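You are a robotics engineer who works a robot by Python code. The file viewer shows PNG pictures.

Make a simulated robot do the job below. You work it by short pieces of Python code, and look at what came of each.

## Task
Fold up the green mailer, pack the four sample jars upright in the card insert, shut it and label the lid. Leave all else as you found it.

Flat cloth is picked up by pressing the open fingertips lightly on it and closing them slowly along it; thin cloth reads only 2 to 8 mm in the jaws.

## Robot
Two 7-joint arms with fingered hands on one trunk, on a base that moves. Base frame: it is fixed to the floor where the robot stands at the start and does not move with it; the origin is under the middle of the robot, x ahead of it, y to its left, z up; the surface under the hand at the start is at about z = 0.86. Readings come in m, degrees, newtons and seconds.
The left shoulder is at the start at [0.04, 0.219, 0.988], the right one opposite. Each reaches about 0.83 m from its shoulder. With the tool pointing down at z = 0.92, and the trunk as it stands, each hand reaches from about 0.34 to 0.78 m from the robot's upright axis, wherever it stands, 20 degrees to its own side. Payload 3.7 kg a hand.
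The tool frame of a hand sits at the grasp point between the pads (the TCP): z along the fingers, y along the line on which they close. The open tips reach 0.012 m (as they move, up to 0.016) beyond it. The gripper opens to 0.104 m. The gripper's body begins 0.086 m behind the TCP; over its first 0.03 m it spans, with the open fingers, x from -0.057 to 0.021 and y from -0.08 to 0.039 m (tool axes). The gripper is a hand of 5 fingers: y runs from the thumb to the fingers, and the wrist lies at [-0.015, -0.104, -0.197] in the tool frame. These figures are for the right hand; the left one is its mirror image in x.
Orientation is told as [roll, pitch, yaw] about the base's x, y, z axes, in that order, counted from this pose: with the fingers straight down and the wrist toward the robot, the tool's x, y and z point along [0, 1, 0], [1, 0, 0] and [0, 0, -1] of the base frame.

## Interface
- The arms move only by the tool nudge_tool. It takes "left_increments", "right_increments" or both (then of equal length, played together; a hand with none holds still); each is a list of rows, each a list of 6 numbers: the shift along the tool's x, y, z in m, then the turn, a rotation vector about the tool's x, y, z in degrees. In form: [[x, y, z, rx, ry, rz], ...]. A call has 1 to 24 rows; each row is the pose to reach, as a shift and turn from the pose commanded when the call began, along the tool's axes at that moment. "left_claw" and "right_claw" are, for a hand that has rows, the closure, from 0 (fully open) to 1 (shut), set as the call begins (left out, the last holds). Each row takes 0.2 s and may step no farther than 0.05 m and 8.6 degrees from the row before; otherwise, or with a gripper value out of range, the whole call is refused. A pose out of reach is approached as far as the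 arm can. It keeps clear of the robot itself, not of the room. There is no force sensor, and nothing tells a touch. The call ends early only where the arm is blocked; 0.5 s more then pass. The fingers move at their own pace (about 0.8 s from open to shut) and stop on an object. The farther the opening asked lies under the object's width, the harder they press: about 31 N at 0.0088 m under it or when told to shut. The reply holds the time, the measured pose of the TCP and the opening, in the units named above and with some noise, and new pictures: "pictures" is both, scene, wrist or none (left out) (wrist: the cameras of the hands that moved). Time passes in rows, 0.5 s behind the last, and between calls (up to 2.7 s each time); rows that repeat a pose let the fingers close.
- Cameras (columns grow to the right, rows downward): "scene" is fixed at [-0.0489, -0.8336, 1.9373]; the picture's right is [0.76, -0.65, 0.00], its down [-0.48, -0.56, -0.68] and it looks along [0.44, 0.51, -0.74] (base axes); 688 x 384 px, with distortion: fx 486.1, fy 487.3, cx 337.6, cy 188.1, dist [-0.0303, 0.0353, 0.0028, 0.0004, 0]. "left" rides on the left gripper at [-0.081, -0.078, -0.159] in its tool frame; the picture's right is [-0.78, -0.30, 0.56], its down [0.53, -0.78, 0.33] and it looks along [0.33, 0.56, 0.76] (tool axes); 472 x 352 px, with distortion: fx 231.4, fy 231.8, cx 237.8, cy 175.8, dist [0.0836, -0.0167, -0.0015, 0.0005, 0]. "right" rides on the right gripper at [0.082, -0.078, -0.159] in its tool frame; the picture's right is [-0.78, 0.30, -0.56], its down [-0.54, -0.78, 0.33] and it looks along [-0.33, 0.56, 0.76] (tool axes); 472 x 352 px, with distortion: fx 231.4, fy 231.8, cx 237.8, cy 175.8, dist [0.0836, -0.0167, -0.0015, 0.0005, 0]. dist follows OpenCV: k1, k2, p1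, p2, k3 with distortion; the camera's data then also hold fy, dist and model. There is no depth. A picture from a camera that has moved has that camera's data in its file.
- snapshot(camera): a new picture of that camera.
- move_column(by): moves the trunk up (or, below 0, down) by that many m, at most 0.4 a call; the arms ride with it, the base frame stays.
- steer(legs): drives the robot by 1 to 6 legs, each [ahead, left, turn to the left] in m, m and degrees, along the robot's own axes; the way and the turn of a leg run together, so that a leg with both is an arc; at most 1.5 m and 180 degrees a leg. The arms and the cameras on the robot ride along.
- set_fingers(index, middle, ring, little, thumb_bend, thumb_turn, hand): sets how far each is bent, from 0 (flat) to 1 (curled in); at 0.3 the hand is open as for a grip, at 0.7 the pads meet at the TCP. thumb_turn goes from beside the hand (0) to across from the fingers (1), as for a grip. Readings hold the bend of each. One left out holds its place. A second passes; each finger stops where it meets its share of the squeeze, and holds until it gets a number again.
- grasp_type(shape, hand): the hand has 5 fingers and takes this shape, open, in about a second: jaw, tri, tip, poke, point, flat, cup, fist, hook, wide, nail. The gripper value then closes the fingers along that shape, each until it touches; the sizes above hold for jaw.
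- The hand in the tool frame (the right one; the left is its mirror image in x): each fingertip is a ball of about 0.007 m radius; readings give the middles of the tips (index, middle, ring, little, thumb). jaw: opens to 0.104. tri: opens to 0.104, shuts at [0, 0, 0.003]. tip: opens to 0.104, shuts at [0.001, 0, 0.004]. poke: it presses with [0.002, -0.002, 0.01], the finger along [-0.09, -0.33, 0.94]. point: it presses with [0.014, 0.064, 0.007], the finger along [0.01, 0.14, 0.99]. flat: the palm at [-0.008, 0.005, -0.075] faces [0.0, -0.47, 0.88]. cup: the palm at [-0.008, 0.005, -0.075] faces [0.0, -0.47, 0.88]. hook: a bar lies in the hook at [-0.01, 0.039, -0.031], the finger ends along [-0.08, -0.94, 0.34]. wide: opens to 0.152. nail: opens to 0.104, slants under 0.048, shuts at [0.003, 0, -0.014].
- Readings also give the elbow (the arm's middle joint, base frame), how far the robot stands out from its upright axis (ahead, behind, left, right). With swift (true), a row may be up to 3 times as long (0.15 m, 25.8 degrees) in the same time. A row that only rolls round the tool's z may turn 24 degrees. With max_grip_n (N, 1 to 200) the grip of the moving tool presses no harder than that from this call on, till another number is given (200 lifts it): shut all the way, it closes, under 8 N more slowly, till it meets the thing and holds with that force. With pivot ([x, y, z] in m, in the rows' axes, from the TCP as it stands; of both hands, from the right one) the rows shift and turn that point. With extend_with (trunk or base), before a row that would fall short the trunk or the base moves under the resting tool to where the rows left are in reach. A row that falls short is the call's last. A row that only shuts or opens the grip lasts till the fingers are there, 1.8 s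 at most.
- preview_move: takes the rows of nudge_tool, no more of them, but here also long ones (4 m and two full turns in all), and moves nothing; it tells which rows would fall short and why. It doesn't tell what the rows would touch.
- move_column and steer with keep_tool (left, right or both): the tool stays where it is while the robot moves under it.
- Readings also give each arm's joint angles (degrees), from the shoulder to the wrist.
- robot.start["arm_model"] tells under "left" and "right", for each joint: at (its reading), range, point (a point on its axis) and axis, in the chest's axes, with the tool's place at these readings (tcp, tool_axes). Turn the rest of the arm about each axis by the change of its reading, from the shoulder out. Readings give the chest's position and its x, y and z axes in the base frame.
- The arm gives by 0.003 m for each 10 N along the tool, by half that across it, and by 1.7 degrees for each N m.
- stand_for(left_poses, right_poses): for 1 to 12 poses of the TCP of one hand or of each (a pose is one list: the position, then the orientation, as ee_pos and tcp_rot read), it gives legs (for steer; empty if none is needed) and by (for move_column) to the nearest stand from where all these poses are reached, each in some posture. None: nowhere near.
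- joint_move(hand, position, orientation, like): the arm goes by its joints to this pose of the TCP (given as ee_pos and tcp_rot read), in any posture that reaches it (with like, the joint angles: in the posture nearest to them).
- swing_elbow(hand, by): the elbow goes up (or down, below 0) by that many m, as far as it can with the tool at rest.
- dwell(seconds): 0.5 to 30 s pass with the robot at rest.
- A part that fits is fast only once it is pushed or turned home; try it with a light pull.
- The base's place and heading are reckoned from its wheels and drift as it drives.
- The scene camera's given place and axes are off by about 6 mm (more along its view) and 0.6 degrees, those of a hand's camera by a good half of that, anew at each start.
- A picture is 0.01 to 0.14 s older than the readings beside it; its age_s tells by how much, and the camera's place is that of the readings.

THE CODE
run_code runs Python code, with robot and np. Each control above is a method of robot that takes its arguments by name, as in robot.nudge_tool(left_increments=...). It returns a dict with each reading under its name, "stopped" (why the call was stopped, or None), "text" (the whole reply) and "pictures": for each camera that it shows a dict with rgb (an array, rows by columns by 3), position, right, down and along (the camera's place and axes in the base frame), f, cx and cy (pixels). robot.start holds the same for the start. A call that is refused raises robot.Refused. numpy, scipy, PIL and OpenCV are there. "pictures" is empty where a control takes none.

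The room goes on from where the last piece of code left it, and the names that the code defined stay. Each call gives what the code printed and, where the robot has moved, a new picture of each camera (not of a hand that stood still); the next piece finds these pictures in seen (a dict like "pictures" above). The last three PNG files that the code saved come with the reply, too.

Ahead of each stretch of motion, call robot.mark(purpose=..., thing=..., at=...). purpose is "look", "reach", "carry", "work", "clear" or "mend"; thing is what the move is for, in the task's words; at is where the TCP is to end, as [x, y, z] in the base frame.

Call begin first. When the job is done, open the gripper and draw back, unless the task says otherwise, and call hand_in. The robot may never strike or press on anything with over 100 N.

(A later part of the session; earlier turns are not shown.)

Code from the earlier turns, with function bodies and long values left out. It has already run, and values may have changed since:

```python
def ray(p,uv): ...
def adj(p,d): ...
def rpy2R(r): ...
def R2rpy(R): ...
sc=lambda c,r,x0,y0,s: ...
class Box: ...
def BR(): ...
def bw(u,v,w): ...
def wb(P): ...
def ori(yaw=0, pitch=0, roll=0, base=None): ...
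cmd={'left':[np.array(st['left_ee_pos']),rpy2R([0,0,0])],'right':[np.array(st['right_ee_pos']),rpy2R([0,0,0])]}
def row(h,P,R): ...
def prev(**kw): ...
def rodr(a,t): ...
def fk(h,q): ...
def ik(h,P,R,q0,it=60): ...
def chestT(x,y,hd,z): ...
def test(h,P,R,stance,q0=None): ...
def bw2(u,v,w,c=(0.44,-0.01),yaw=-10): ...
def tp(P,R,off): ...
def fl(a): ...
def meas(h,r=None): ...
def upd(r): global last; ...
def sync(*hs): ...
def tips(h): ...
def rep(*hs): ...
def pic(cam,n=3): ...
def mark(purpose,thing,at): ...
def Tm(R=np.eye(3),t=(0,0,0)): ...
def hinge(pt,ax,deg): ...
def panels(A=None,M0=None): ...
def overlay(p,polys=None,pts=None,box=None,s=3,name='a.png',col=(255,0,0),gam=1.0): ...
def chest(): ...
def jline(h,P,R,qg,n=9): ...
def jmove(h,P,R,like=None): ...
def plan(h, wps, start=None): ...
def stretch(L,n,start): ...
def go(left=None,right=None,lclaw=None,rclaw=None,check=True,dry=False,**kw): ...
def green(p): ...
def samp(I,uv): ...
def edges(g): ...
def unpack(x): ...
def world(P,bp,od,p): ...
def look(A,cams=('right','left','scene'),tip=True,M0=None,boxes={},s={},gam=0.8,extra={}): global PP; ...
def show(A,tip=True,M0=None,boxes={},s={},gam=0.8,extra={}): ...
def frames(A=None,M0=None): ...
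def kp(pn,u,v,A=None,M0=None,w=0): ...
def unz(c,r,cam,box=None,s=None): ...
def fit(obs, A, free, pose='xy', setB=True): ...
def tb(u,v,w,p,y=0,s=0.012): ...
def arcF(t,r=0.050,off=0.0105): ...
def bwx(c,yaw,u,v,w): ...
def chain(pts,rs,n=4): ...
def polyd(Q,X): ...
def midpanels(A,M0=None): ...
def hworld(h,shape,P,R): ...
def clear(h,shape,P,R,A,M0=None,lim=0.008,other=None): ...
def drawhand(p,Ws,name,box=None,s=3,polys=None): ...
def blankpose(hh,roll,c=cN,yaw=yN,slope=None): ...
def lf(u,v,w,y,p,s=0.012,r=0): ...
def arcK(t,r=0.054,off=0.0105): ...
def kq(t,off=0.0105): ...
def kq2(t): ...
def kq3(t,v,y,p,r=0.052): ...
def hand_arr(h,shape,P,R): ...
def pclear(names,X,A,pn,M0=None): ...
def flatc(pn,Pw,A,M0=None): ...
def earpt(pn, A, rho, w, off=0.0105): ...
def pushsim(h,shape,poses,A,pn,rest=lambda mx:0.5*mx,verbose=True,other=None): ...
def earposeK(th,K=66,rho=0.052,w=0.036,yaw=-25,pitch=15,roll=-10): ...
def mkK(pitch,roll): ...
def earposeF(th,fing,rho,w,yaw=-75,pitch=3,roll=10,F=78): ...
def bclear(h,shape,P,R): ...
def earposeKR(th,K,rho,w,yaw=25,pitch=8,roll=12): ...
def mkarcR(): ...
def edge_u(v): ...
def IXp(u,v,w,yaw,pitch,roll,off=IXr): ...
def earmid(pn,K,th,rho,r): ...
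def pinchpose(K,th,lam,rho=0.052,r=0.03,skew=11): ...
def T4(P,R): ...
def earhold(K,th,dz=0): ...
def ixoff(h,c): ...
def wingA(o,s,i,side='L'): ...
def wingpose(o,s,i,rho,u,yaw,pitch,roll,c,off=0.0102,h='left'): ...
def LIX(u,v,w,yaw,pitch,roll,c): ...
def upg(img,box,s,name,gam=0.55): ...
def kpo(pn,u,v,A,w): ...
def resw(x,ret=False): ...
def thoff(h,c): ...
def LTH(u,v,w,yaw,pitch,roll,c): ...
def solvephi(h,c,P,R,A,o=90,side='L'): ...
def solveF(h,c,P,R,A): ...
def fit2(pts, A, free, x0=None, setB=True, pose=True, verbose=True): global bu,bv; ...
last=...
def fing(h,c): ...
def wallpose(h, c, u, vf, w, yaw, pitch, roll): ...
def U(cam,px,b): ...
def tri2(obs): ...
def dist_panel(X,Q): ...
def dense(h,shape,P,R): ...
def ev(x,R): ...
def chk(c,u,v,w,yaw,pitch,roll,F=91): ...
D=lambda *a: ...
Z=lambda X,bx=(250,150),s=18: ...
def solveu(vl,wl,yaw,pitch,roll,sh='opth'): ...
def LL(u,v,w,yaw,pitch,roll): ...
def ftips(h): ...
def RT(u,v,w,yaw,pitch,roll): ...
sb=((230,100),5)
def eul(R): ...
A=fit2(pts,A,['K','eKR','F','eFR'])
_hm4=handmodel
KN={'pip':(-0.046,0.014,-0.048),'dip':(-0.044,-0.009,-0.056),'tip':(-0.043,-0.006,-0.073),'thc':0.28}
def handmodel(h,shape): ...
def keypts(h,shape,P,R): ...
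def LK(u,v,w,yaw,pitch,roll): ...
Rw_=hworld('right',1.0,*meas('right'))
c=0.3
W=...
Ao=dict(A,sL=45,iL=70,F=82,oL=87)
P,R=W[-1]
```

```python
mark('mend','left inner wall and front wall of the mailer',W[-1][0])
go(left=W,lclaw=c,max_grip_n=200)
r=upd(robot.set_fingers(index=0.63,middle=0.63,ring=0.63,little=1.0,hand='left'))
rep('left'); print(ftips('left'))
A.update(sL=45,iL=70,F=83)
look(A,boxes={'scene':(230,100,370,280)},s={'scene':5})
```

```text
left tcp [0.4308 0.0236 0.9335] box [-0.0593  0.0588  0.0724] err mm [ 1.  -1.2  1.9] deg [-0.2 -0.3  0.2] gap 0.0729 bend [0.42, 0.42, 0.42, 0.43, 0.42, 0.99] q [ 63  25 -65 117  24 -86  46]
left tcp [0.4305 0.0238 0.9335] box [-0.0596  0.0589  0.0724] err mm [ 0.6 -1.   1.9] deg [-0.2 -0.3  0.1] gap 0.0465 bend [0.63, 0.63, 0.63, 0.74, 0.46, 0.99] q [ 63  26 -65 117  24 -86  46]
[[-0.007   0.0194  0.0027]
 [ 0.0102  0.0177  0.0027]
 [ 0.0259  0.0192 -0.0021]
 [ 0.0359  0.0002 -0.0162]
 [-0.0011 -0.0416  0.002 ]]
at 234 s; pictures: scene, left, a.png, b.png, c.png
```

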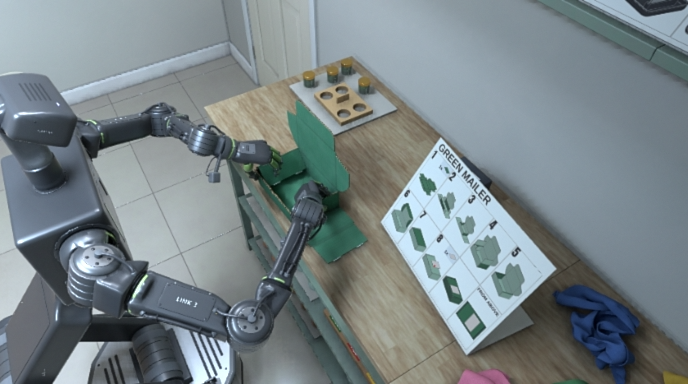

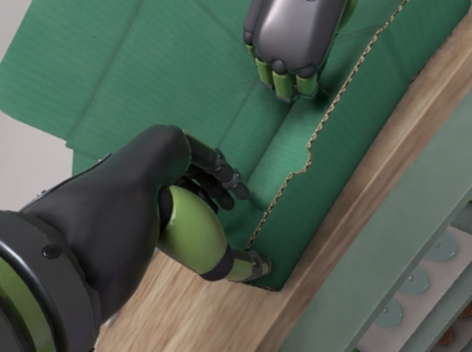

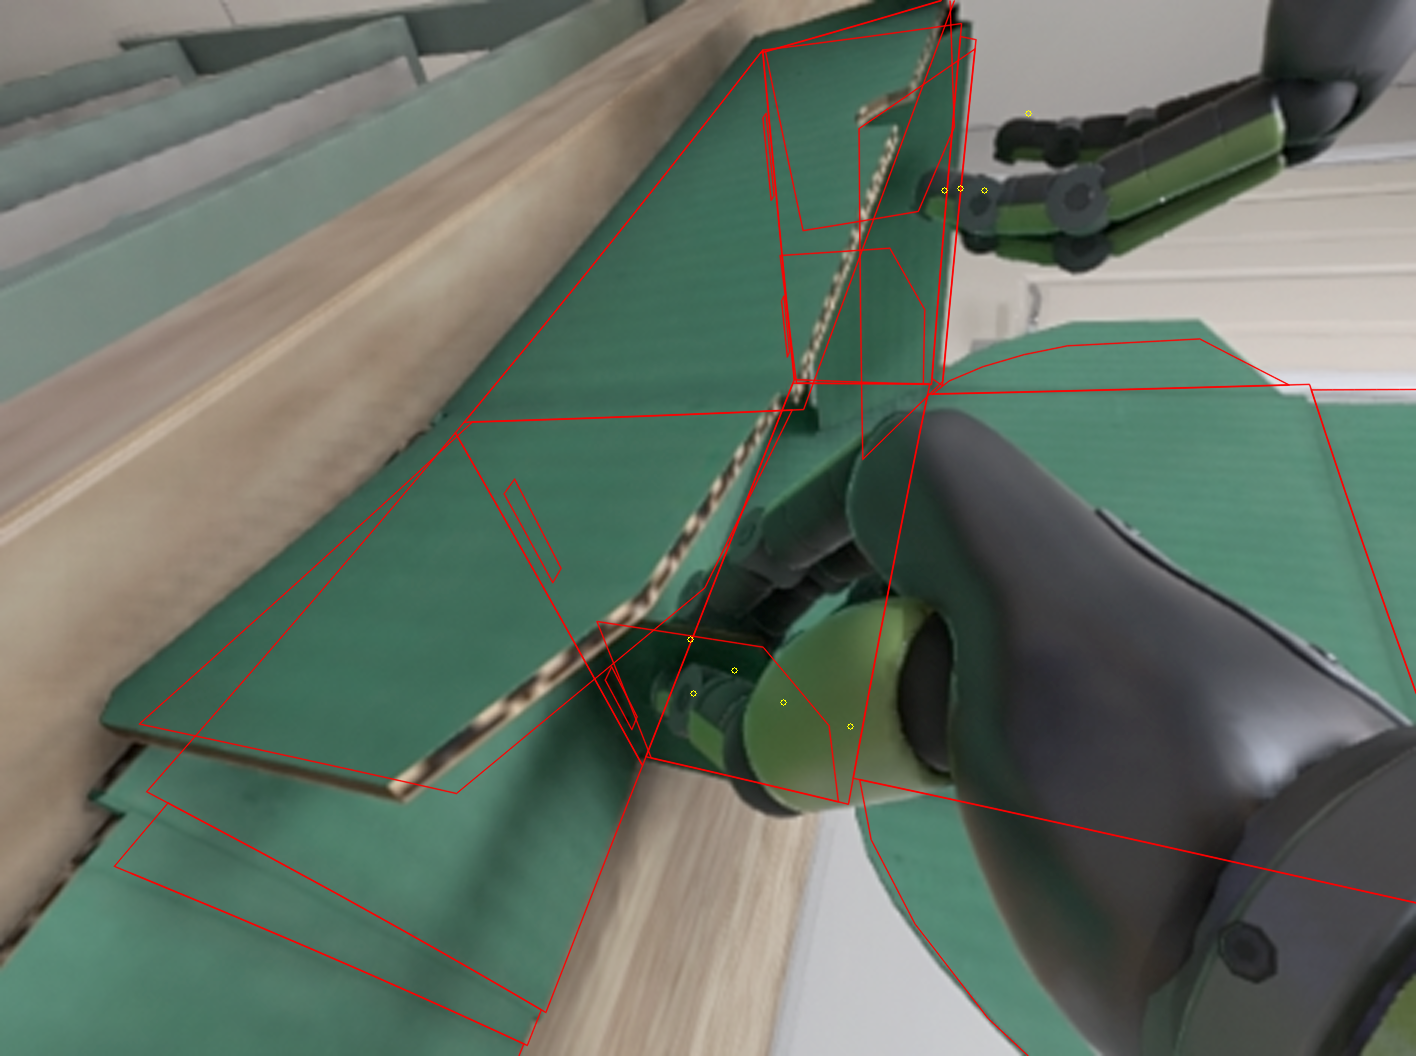

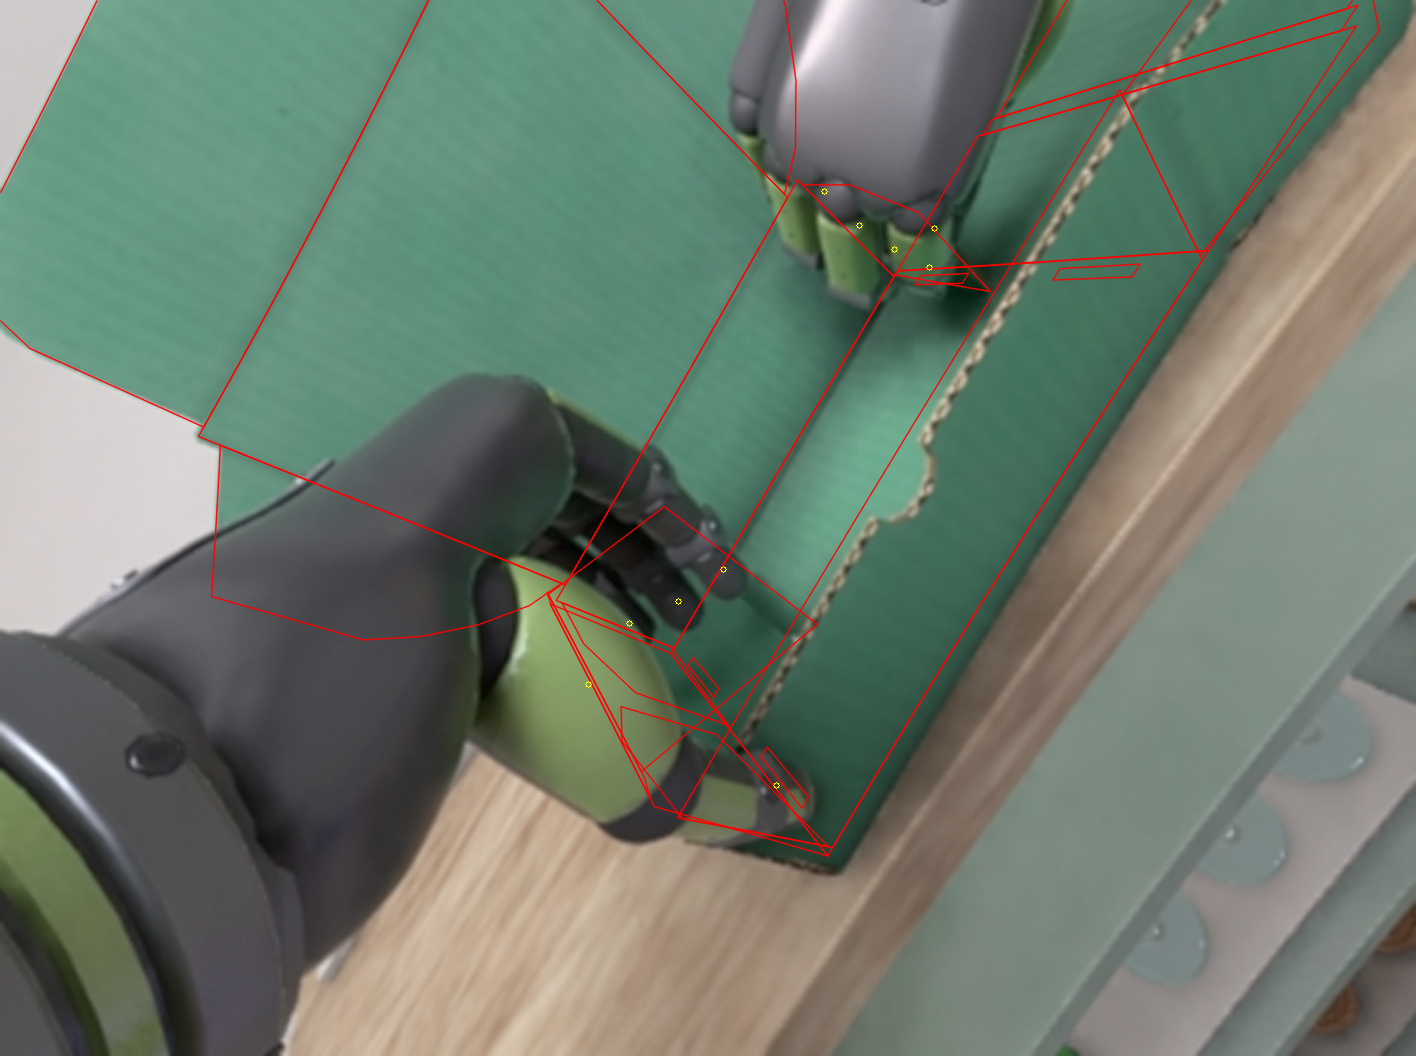

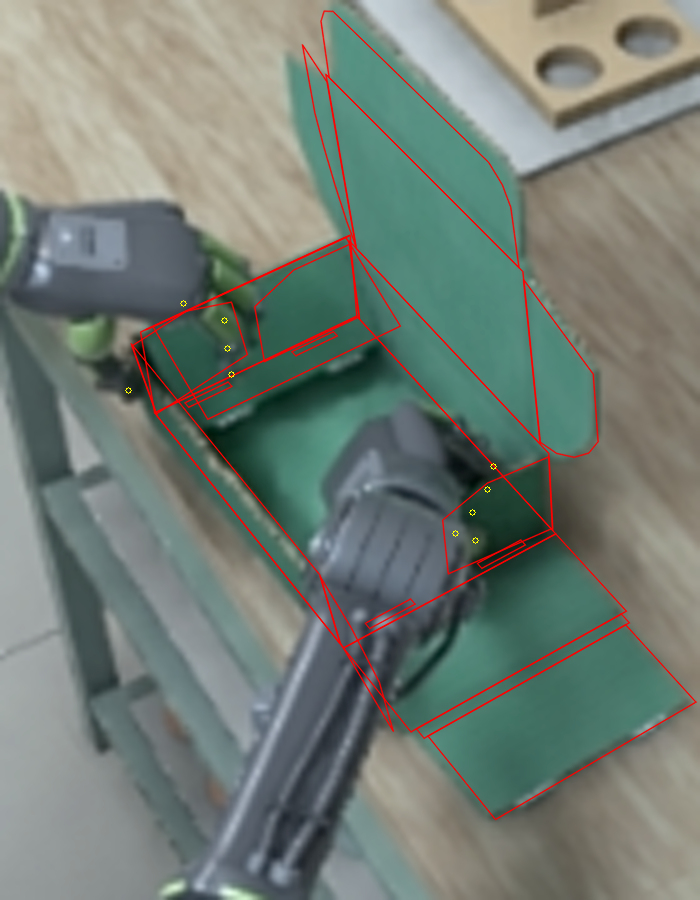

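```python
print(last['text'])
print(ftips('left'))
r=robot.snapshot(camera='right'); print(r['text'][:1500])
upg(PP['right']['rgb'],(290,0,472,120),7,'a.png',0.6)
```

```text
clock: 233.6
left_ee_pos: [0.4305, 0.0238, 0.9335]
left_tcp_rot: [12.0, -16.3, -36.7]
left_finger_gap: 0.0465
left_shape: fingers
left_bend: [0.63, 0.63, 0.63, 0.74, 0.46, 0.99]
left_fingertips: [[-0.0066, 0.0178, 0.004], [0.0111, 0.0166, 0.0034], [0.0279, 0.0174, -0.0003], [0.0367, -0.0014, -0.0146], [-0.0001, -0.0444, 0.0027]]
left_joint angles: [63.2, 25.5, -65.0, 116.7, 23.8, -85.6, 45.7]
left_elbow: [0.2847, 0.3706, 0.9938]
right_ee_pos: [0.4903, -0.1383, 0.8913]
right_tcp_rot: [-42.3, 0.0, 88.2]
right_finger_gap: 0.0
right_shape: jaw
right_bend: [0.71, 0.71, 0.72, 0.72, 0.68, 1.0]
right_fingertips: [[0.0057, 0.0051, 0.0039], [-0.0101, 0.0036, 0.0028], [-0.0265, 0.0013, -0.0011], [-0.0416, -0.0003, -0.0131], [0.0003, -0.0089, 0.0023]]
right_joint angles: [66.3, 44.6, -67.9, 90.4, 90.5, -43.2, -77.9]
right_elbow: [0.1073, -0.376, 1.0299]
trunk travel left (down, up): [-0.355, 0.116]
robot x, y, heading: [-0.0767, 0.0903, -9.9]
stands out: [0.632, 0.371, 0.409, 0.505]
chest position: [-0.0761, 0.0909, 1.1165]
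chest axes: [[0.9847, -0.174, -0.0009], [0.174, 0.9847, 0.0002], [0.0009, -0.0004, 1.0]]
[[-0.007   0.0194  0.0027]
 [ 0.0102  0.0177  0.0027]
 [ 0.0259  0.0192 -0.0021]
 [ 0.0359  0.0002 -0.0162]
 [-0.0011 -0.0416  0.002 ]]
taken
at 234 s; pictures: scene, a.png
```

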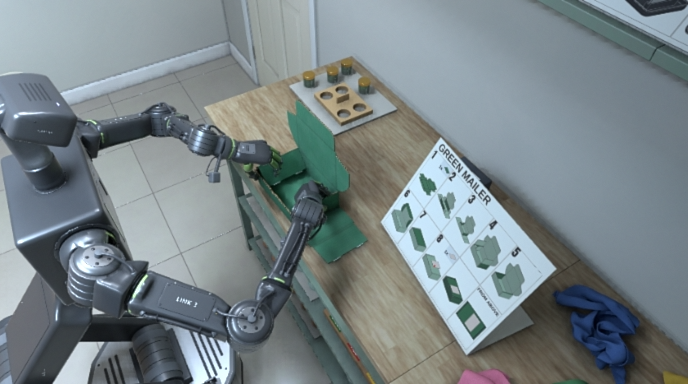

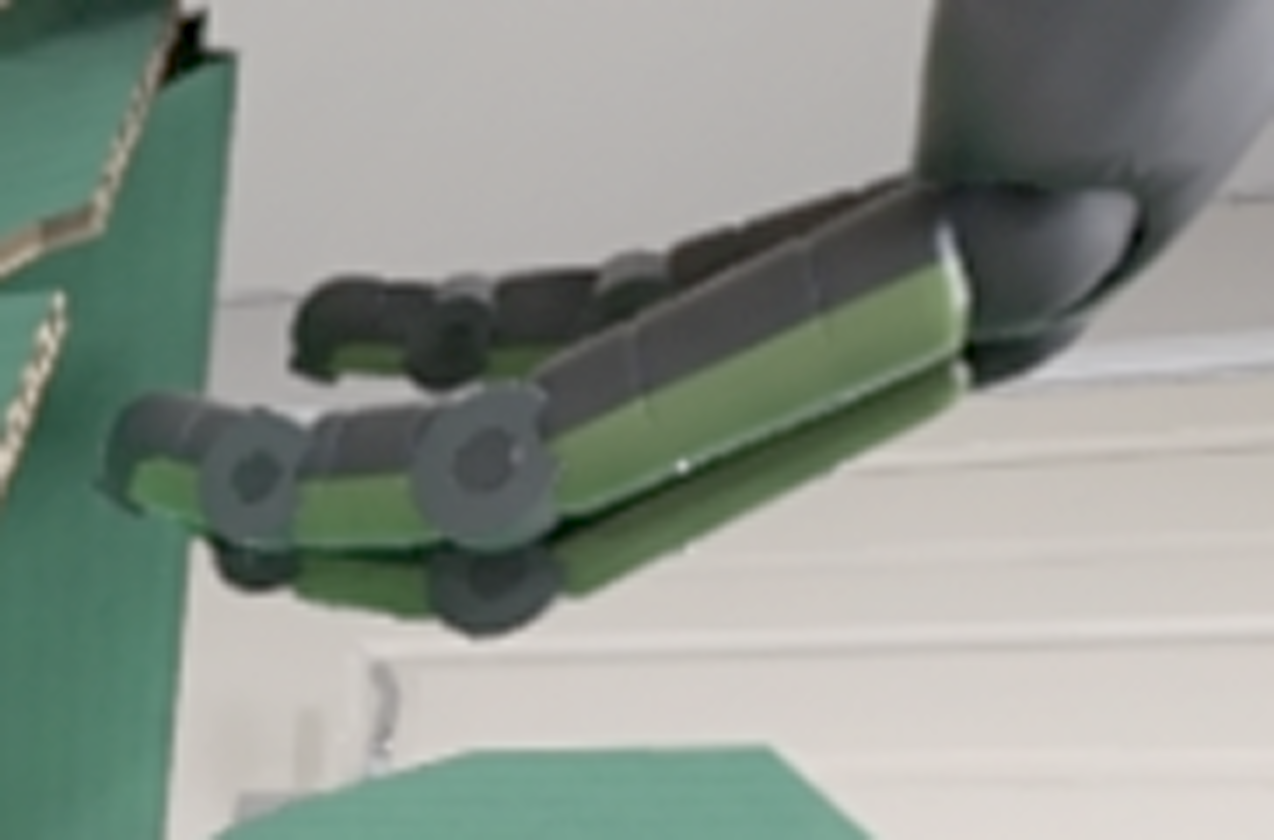

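```python
r=upd(robot.grasp_type(shape='tri',hand='left')); rep('left'); print(last['left_fingertips'])
look(A,boxes={'scene':(230,100,370,280),'right':(270,0,472,150)},s={'scene':5,'right':7},gam=0.6)
```

```text
left tcp [0.4305 0.0238 0.9336] box [-0.0596  0.0589  0.0725] err mm [ 0.6 -1.   2. ] deg [-0.2 -0.3  0.1] gap 0.102 bend [0.31, 0.3, 0.93, 0.96, 0.3, 0.97] q [ 63  26 -65 117  24 -86  46]
[[-0.0082, 0.0582, 0.0031], [0.0088, 0.0589, 0.0041], [0.0247, -0.0067, -0.0527], [0.0364, -0.0111, -0.0608], [-0.0002, -0.059, 0.0017]]
at 234 s; pictures: scene, left, a.png, b.png, c.png
```

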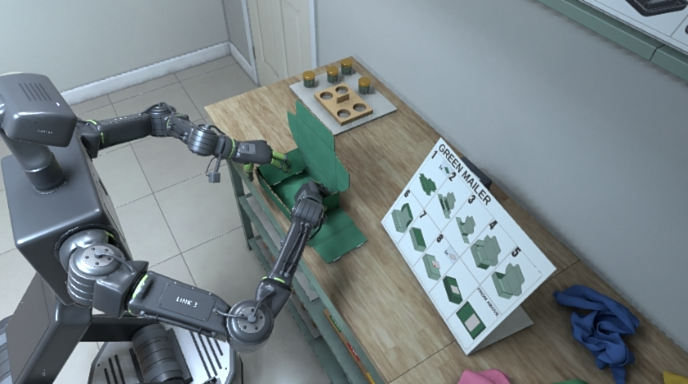

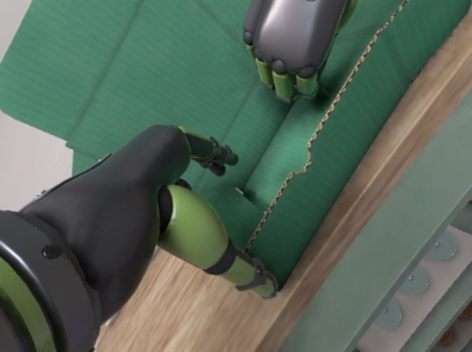

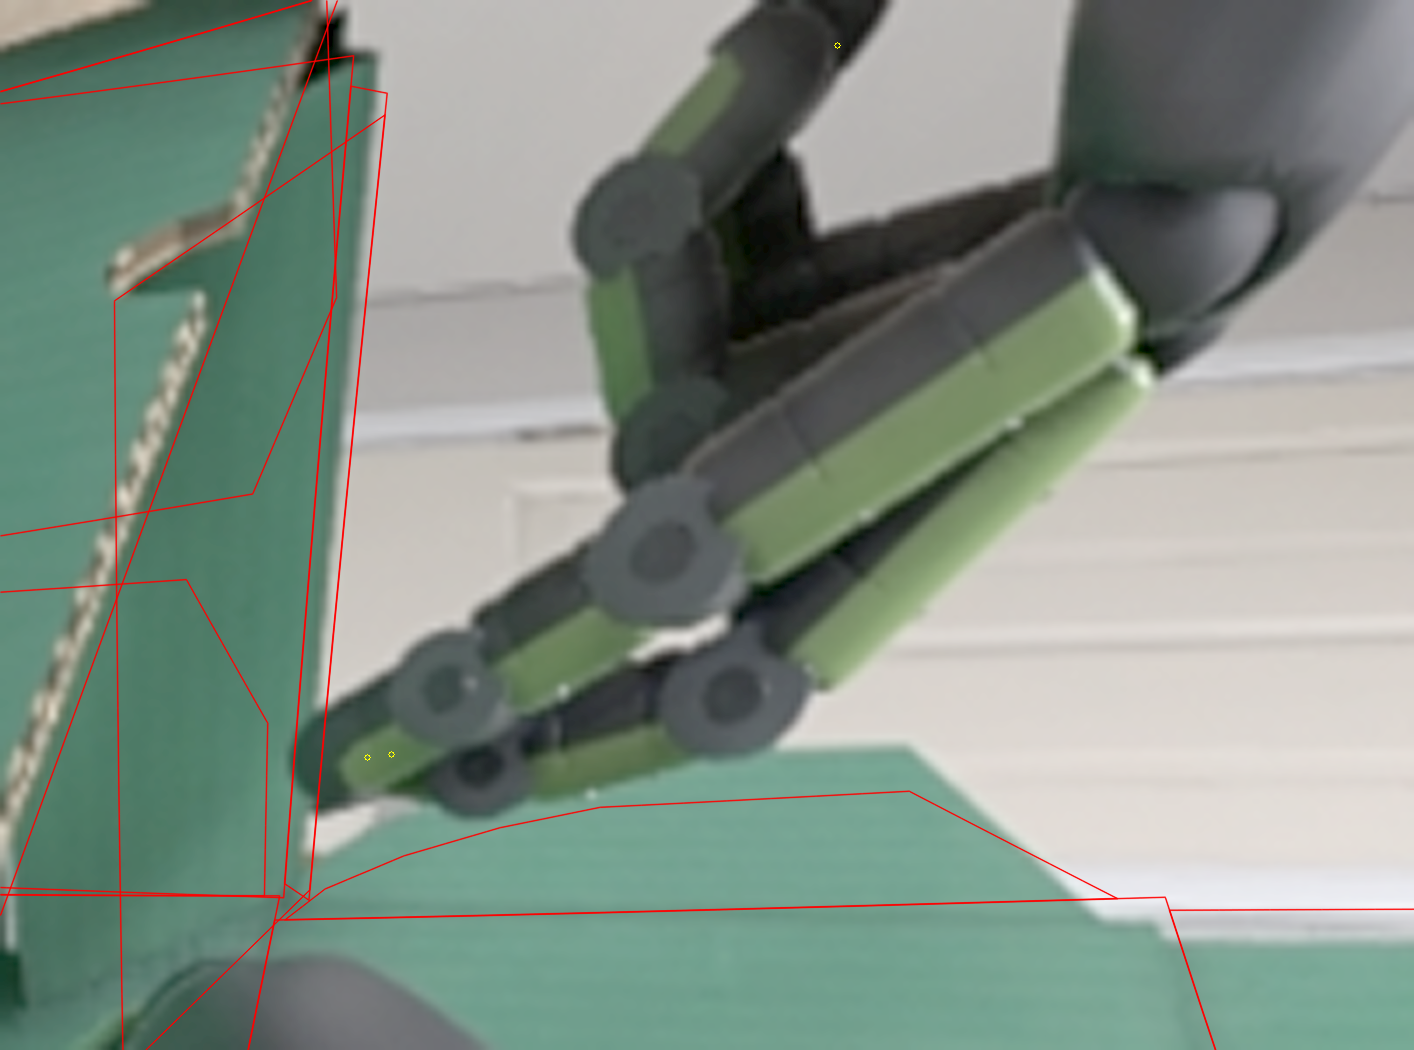

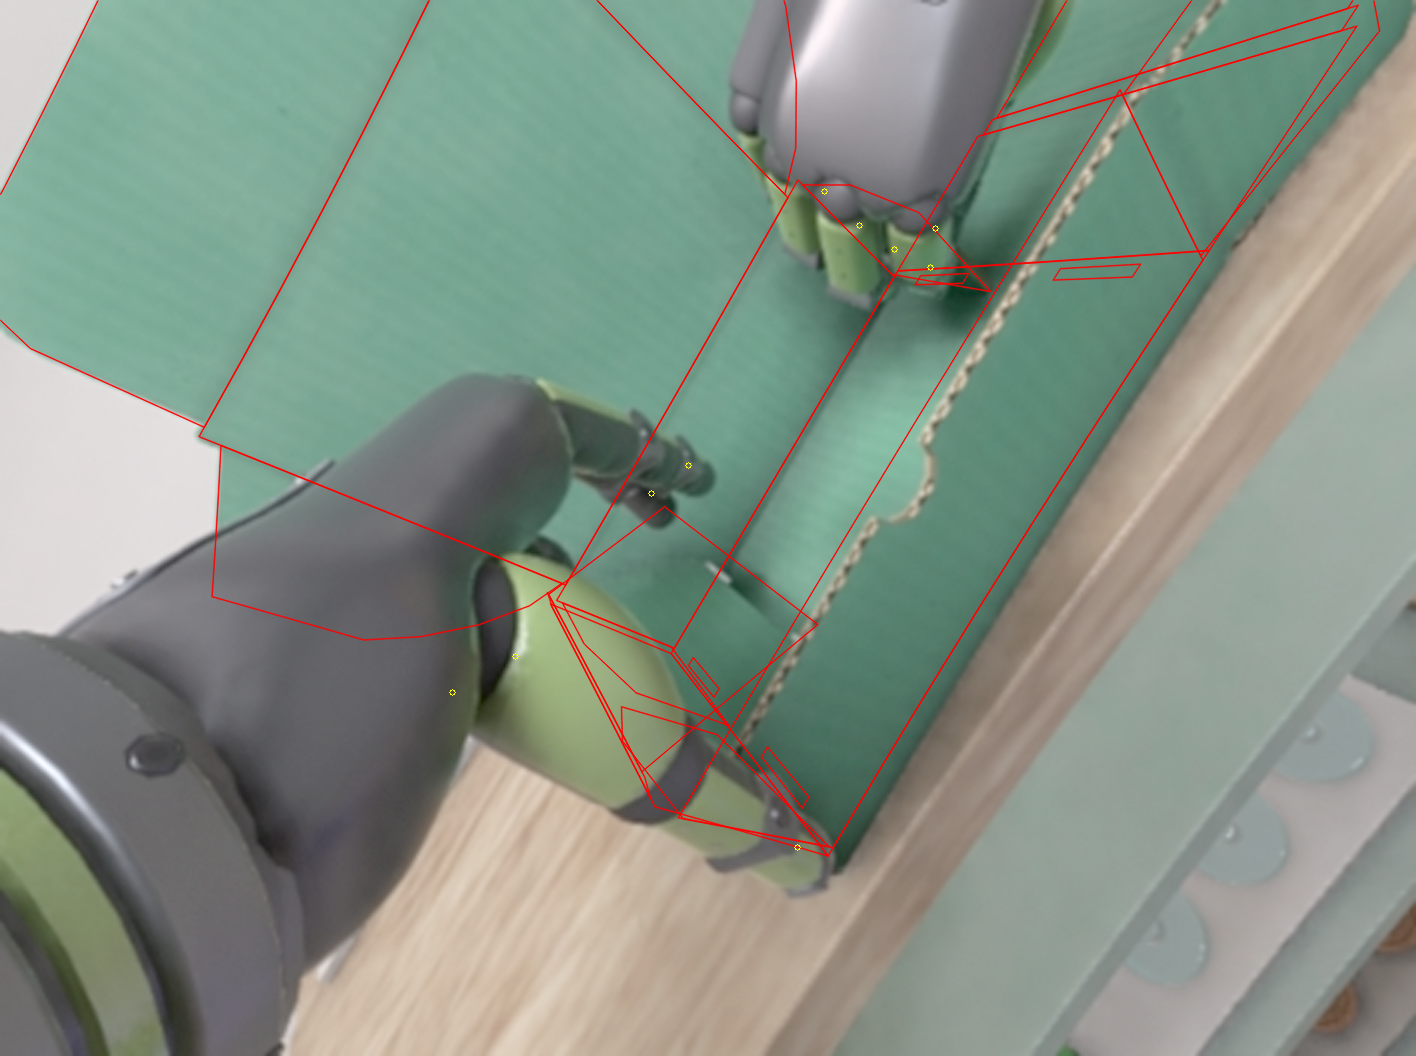

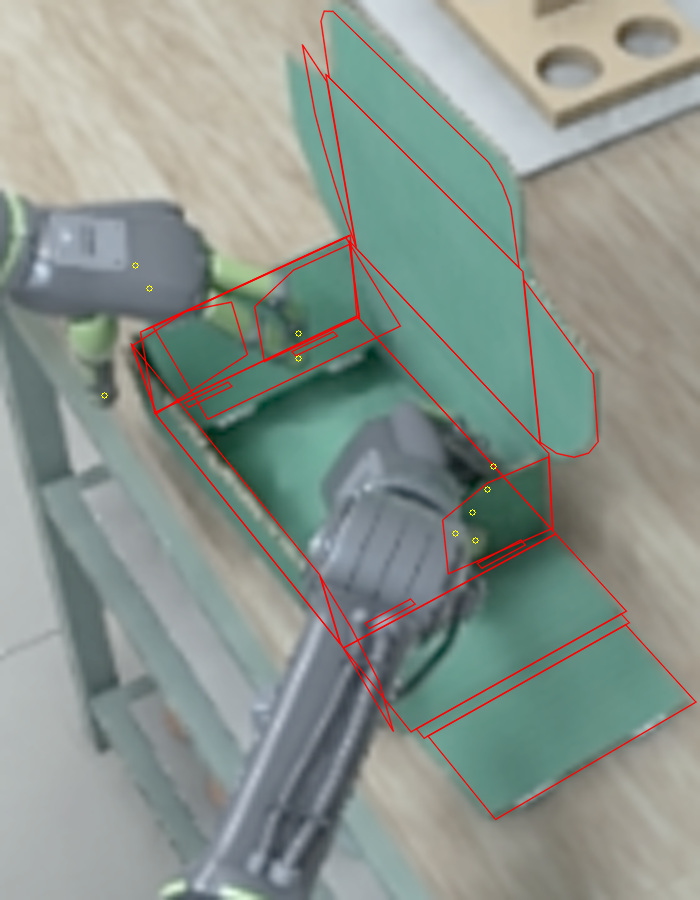

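```python
PL,RL=meas('left')
def ontool(cam,px,bs,x):
    p=PP[cam]; uv=unz(px[0],px[1],cam,*bs); o,d=np.array(p['position']),None
    rr=ray(p,uv); 
    if isinstance(rr,tuple): o,d=rr
    else: d=rr
    o_=RL.T@(o-PL); d_=RL.T@d; t=(x-o_[0])/d_[0]; return np.round(o_+t*d_,4),t
bs=((270,0),7)
for n,px,x in (('ixtip',(345,755),-0.008),('ixdip',(447,688),-0.014),('ixpip',(662,553),-0.015),('mdip',(480,767),0.003),('mpip',(735,693),0.003),('rpip',(672,440),0.027),('rdip',(637,215),0.026),('rtip',(790,40),0.0247)):
    print(n,ontool('right',px,bs,x))
print(ftips('left'))
pts=[('scene','iR',0.0667,-0.248,0,(695,700),sb),('scene','iR',-0.0667,-0.248,0,(490,815),sb),
('left','F',-0.0715,0.1046,-0.003,(838,868)),('left','F',-0.1383,0.011,-0.0015,(872,522)),('left','F',-0.1383,-0.011,-0.0015,(925,440)),('left','F',-0.1383,-0.1046,-0.0015,(1128,100)),('left','lid',0.278,0.0965,0,(197,433)),
('right','F',-0.1383,0.011,-0.0015,(240,215),bs),('right','F',-0.1383,-0.011,-0.0015,(200,298),bs),('right','iL',0.0667,0.248,0,(25,1003),bs),('right','sL',-0.0667,0.1837,-0.003,(378,55),bs),('scene','iL',-0.0667,0.248,0,(208,430),sb),('scene','iL',0.0667,0.248,0,(380,343),sb)]
A2=fit2(pts,A,['F','iL','oL','lid'],setB=False)
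upg(PP['left']['rgb'],(180,150,330,310),7,'b.png',0.6)
upg(PP['right']['rgb'],(230,0,350,150),7,'a.png',0.6)
```

```text
ixtip (array([-0.008 ,  0.0572,  0.0059]), np.float64(0.2480790244243331))
ixdip (array([-0.014 ,  0.0525, -0.009 ]), np.float64(0.23893493815707392))
ixpip (array([-0.015 ,  0.0446, -0.0335]), np.float64(0.2346251209398015))
mdip (array([ 0.003 ,  0.0636, -0.0082]), np.float64(0.2559037951947096))
mpip (array([ 0.003 ,  0.0627, -0.0377]), np.float64(0.2521035454596828))
rpip (array([ 0.027 ,  0.0292, -0.0322]), np.float64(0.27756541842075894))
rdip (array([ 0.026 ,  0.0015, -0.0311]), np.float64(0.28062544328168454))
rtip (array([ 0.0247, -0.0095, -0.0483]), np.float64(0.28070745303611566))
[[-0.0088  0.0602  0.0015]
 [ 0.0086  0.0606  0.0021]
 [ 0.0241 -0.0046 -0.0541]
 [ 0.0357 -0.0091 -0.0625]
 [-0.0008 -0.0569  0.0008]]
d [-2.5  2.5] 0.68 {'F': np.float64(83.0), 'iL': np.float64(91.1), 'oL': np.float64(92.6), 'lid': np.float64(-3.5)} res [0.7 0.7 2.  1.4 3.5 2.8 2.  1.1 1.4 0.1 4.1 3.2 1.4] B [ 0.4838 -0.0409  0.8611] -5.83
at 234 s; pictures: scene, b.png, a.png
```

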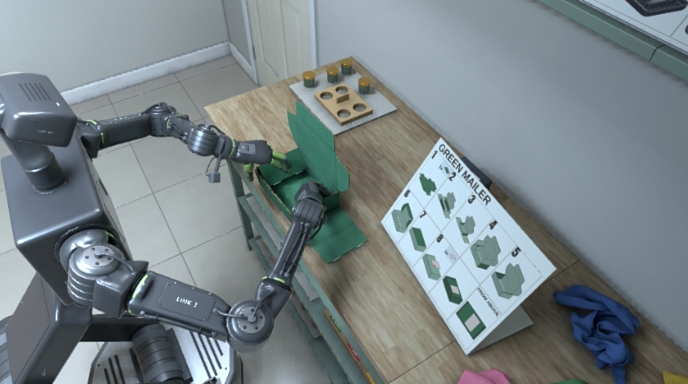

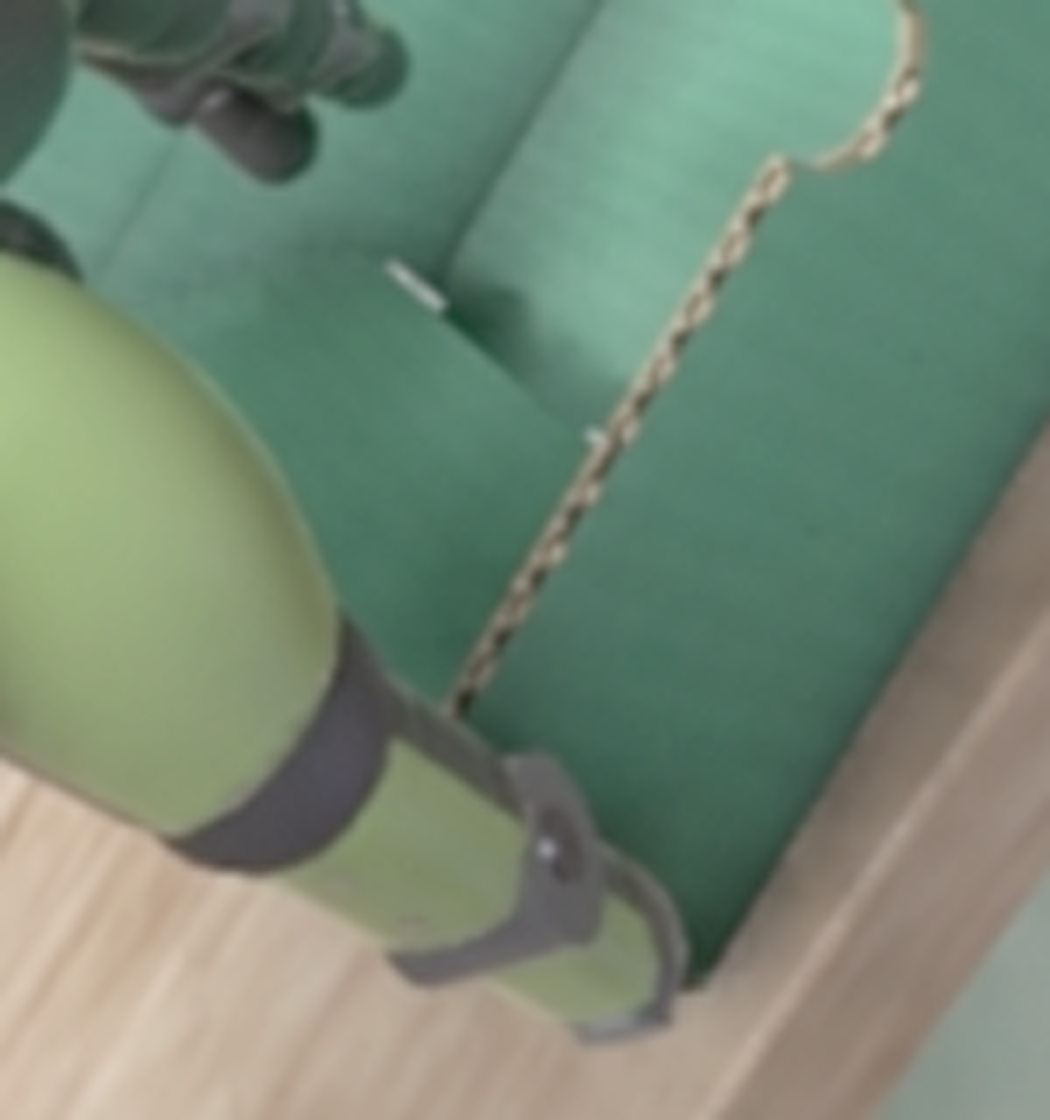

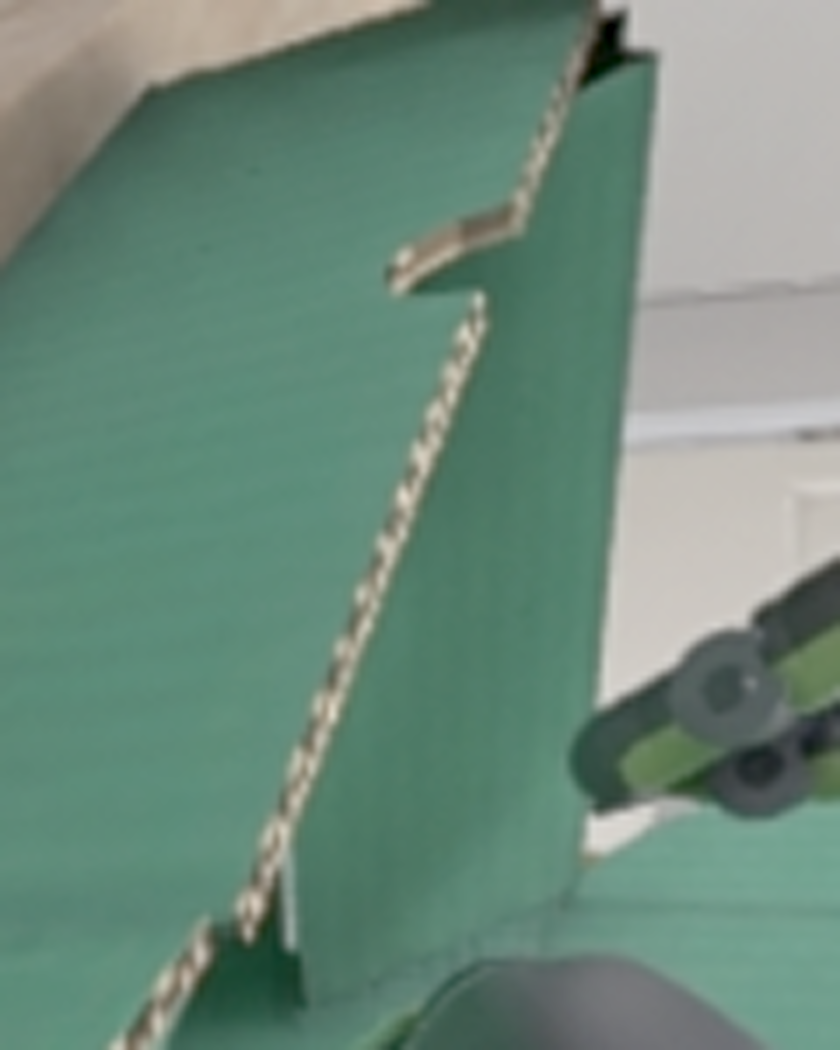

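```python
A=fit2(pts,A,['F','iL','oL','lid'],setB=True)
_hm5=_hm4
def handmodel(h,shape):
    if not(isinstance(shape,tuple) and shape[0]=='tri'): return _hm5(h,shape)
    S=_hm5('right',shape[1])
    for n,tx in (('index',0.0082),('middle',-0.0088)):
        S[n][:,0]+=np.linspace(0,1,len(S[n]))*(tx-S[n][-1,0])
    for n in ('index','middle','thumb'): S[n][:,2]+=np.linspace(0,1,len(S[n]))*((0.004 if n!='thumb' else 0.003)-S[n][-1,2])
    S['ring']=np.array(chain([(-0.029,0.033,-0.075),(-0.027,0.031,-0.035),(-0.026,0.003,-0.034),(-0.0247,-0.0067,-0.0527)],[0.0105,0.0097,0.0095,0.0072]))
    S['little']=np.array(chain([(-0.046,0.03,-0.078),(-0.043,0.026,-0.046),(-0.039,0.001,-0.044),(-0.0364,-0.011,-0.061)],[0.0105,0.009,0.009,0.0072]))
    if h=='left':
        for v in S.values(): v[:,0]*=-1
    return S
def keypts(h,shape,P,R):
    W=hworld(h,shape,P,R)
    return {n:np.round(wb(W[k][i,:3]),4).tolist() for n,k,i in (('th','thumb',-1),('ix','index',-1),('mid','middle',-1),('rpip','ring',4),('rdip','ring',8))}
def byf(h,shape,f,u,v,w,yaw,pitch,roll):
    R=ori(yaw,pitch,roll); return tp(bw(u,v,w),R,handmodel(h,shape)[f][-1,:3]),R
def thmid(shape,uth,vm,wm,yaw,pitch,roll):
    P,R=byf('left',shape,'middle',0,vm,wm,yaw,pitch,roll); k=keypts('left',shape,P,R)
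    return P+BR()[:,0]*(uth-k['th'][0]),R
T5=('tri',0.5)
Rw_=hworld('right',1.0,*meas('right'))
Wp=[thmid(T5,-0.092,0.062,0.070,-20,14,12),thmid(T5,-0.0805,0.068,0.067,-16,13,12)]
Ws=[thmid(T5,-0.0805,0.0745,0.059,-15,10,12),thmid(T5,-0.0805,0.083,0.051,-14,7,12),thmid(T5,-0.0805,0.093,0.046,-13,5,12),thmid(T5,-0.0805,0.093,0.037,-13,5,12)]
for P,R in Wp+Ws:
    ph=solvephi('left',T5,P,R,A); A3=dict(A,F=90,oL=90,sL=45,iL=min(135,max(91,ph[0]-45)))
    print(keypts('left',T5,P,R),ph[:2],clear('left',T5,P,R,A3,other=Rw_,lim=0.006)[:6])
go(left=Wp+Ws,dry=True);
```

```text
d [-2.5  2.5] 0.68 {'F': np.float64(83.0), 'iL': np.float64(91.1), 'oL': np.float64(92.6), 'lid': np.float64(-3.5)} res [0.7 0.7 2.  1.4 3.5 2.8 2.  1.1 1.4 0.1 4.1 3.2 1.4] B [ 0.4813 -0.0384  0.8611] -5.14
{'th': [-0.092, 0.0755, 0.0532], 'ix': [-0.0339, 0.0461, 0.0666], 'mid': [-0.029, 0.062, 0.07], 'rpip': [-0.0366, 0.0751, 0.1103], 'rdip': [-0.0621, 0.0835, 0.1024]} (110, 'middle11') []
{'th': [-0.0805, 0.0772, 0.0513], 'ix': [-0.0202, 0.0518, 0.0636], 'mid': [-0.0164, 0.068, 0.067], 'rpip': [-0.0242, 0.0803, 0.1075], 'rdip': [-0.0504, 0.087, 0.1001]} (117, 'middle11') [(-1, 'thumb15', 'F')]
{'th': [-0.0805, 0.0828, 0.0467], 'ix': [-0.0193, 0.0583, 0.0555], 'mid': [-0.0156, 0.0745, 0.059], 'rpip': [-0.0216, 0.0861, 0.1], 'rdip': [-0.0482, 0.0925, 0.094]} (136, 'middle11') [(-1, 'thumb15', 'F'), (0, 'middle11', 'iL')]
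{'th': [-0.0805, 0.0903, 0.0421], 'ix': [-0.0185, 0.0668, 0.0475], 'mid': [-0.0149, 0.083, 0.051], 'rpip': [-0.019, 0.094, 0.0924], 'rdip': [-0.046, 0.0999, 0.0878]} (161, 'middle11') [(-1, 'thumb15', 'F'), (1, 'middle11', 'iL'), (2, 'ring8', 'sL'), (3, 'ring8', 'iL')]
{'th': [-0.0805, 0.0992, 0.0394], 'ix': [-0.0179, 0.0767, 0.0425], 'mid': [-0.0145, 0.093, 0.046], 'rpip': [-0.0173, 0.1036, 0.0876], 'rdip': [-0.0446, 0.1091, 0.084]} (186, 'middle11') [(-1, 'middle11', 'iL'), (-1, 'thumb15', 'F'), (0, 'ring8', 'sL'), (2, 'ring7', 'iL'), (3, 'thumb15', 'eFL'), (5, 'ring8', 'oL')]
{'th': [-0.0805, 0.0992, 0.0304], 'ix': [-0.0179, 0.0767, 0.0335], 'mid': [-0.0145, 0.093, 0.037], 'rpip': [-0.0173, 0.1036, 0.0786], 'rdip': [-0.0446, 0.1091, 0.075]} (186, 'middle11') [(-8, 'ring5', 'sL'), (-6, 'ring4', 'iL'), (-4, 'ring8', 'oL'), (-1, 'middle11', 'iL'), (-1, 'ring8', 'eFL'), (-1, 'thumb15', 'F')]
7 rows every row is in reach
left fingertips at the last pose, as now bent (base frame): [[0.495, 0.03, 0.9], [0.501, 0.046, 0.903], [0.435, 0.071, 0.955], [0.433, 0.082, 0.965], [0.387, 0.074, 0.892]]
at 234 s; pictures: scene
```

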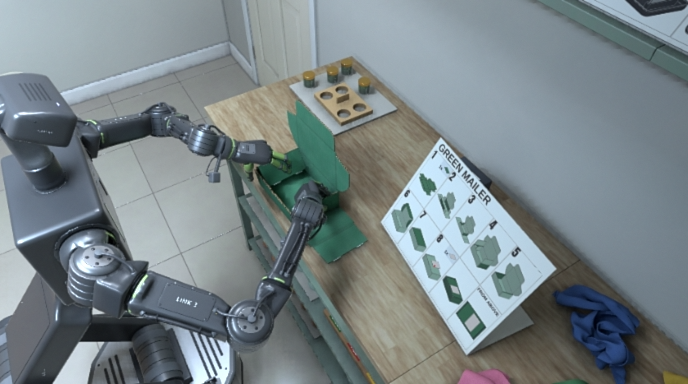

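```python
def Lc(W,e=(0.0007,-0.001,0.0019)): return [(w[0]-np.array(e),)+tuple(w[1:]) for w in W]
Wp=[thmid(T5,-0.094,0.060,0.071,-22,14,12)+(2,),thmid(T5,-0.087,0.064,0.069,-18,13,12)+(2,),thmid(T5,-0.0805,0.068,0.067,-15,12,12)+(2,)]
mark('work','front wall of the mailer (hold it upright)',Wp[-1][0])
go(left=Lc(Wp),lclaw=0.5)
print(last['left_fingertips']); print(keypts('left',T5,*meas('left')), wb(tips('left')[4]))
A.update(F=90)
look(A,boxes={'scene':(230,100,370,280),'right':(200,0,400,160)},s={'scene':5,'right':7},gam=0.6)
```

```text
left tcp [0.4368 0.0324 0.9224] box [-0.0506  0.0665  0.0613] err mm [-0.3 -1.6  0.9] deg [-0.2 -0.  -0.3] gap 0.0529 bend [0.5, 0.5, 0.95, 0.96, 0.5, 1.0] q [  64   18  -66  111   19 -100   55]
[[-0.0094, 0.0328, 0.0034], [0.0089, 0.0331, 0.0033], [0.0256, -0.007, -0.0561], [0.0372, -0.0078, -0.0617], [0.0005, -0.0354, 0.0028]]
{'th': [-0.0815, 0.0756, 0.0514], 'ix': [-0.0207, 0.0509, 0.0626], 'mid': [-0.0171, 0.0672, 0.066], 'rpip': [-0.0244, 0.0793, 0.1067], 'rdip': [-0.0507, 0.0857, 0.0997]} [-0.08321736  0.07651733  0.05129954]
at 236 s; pictures: scene, left, a.png, b.png, c.png
```

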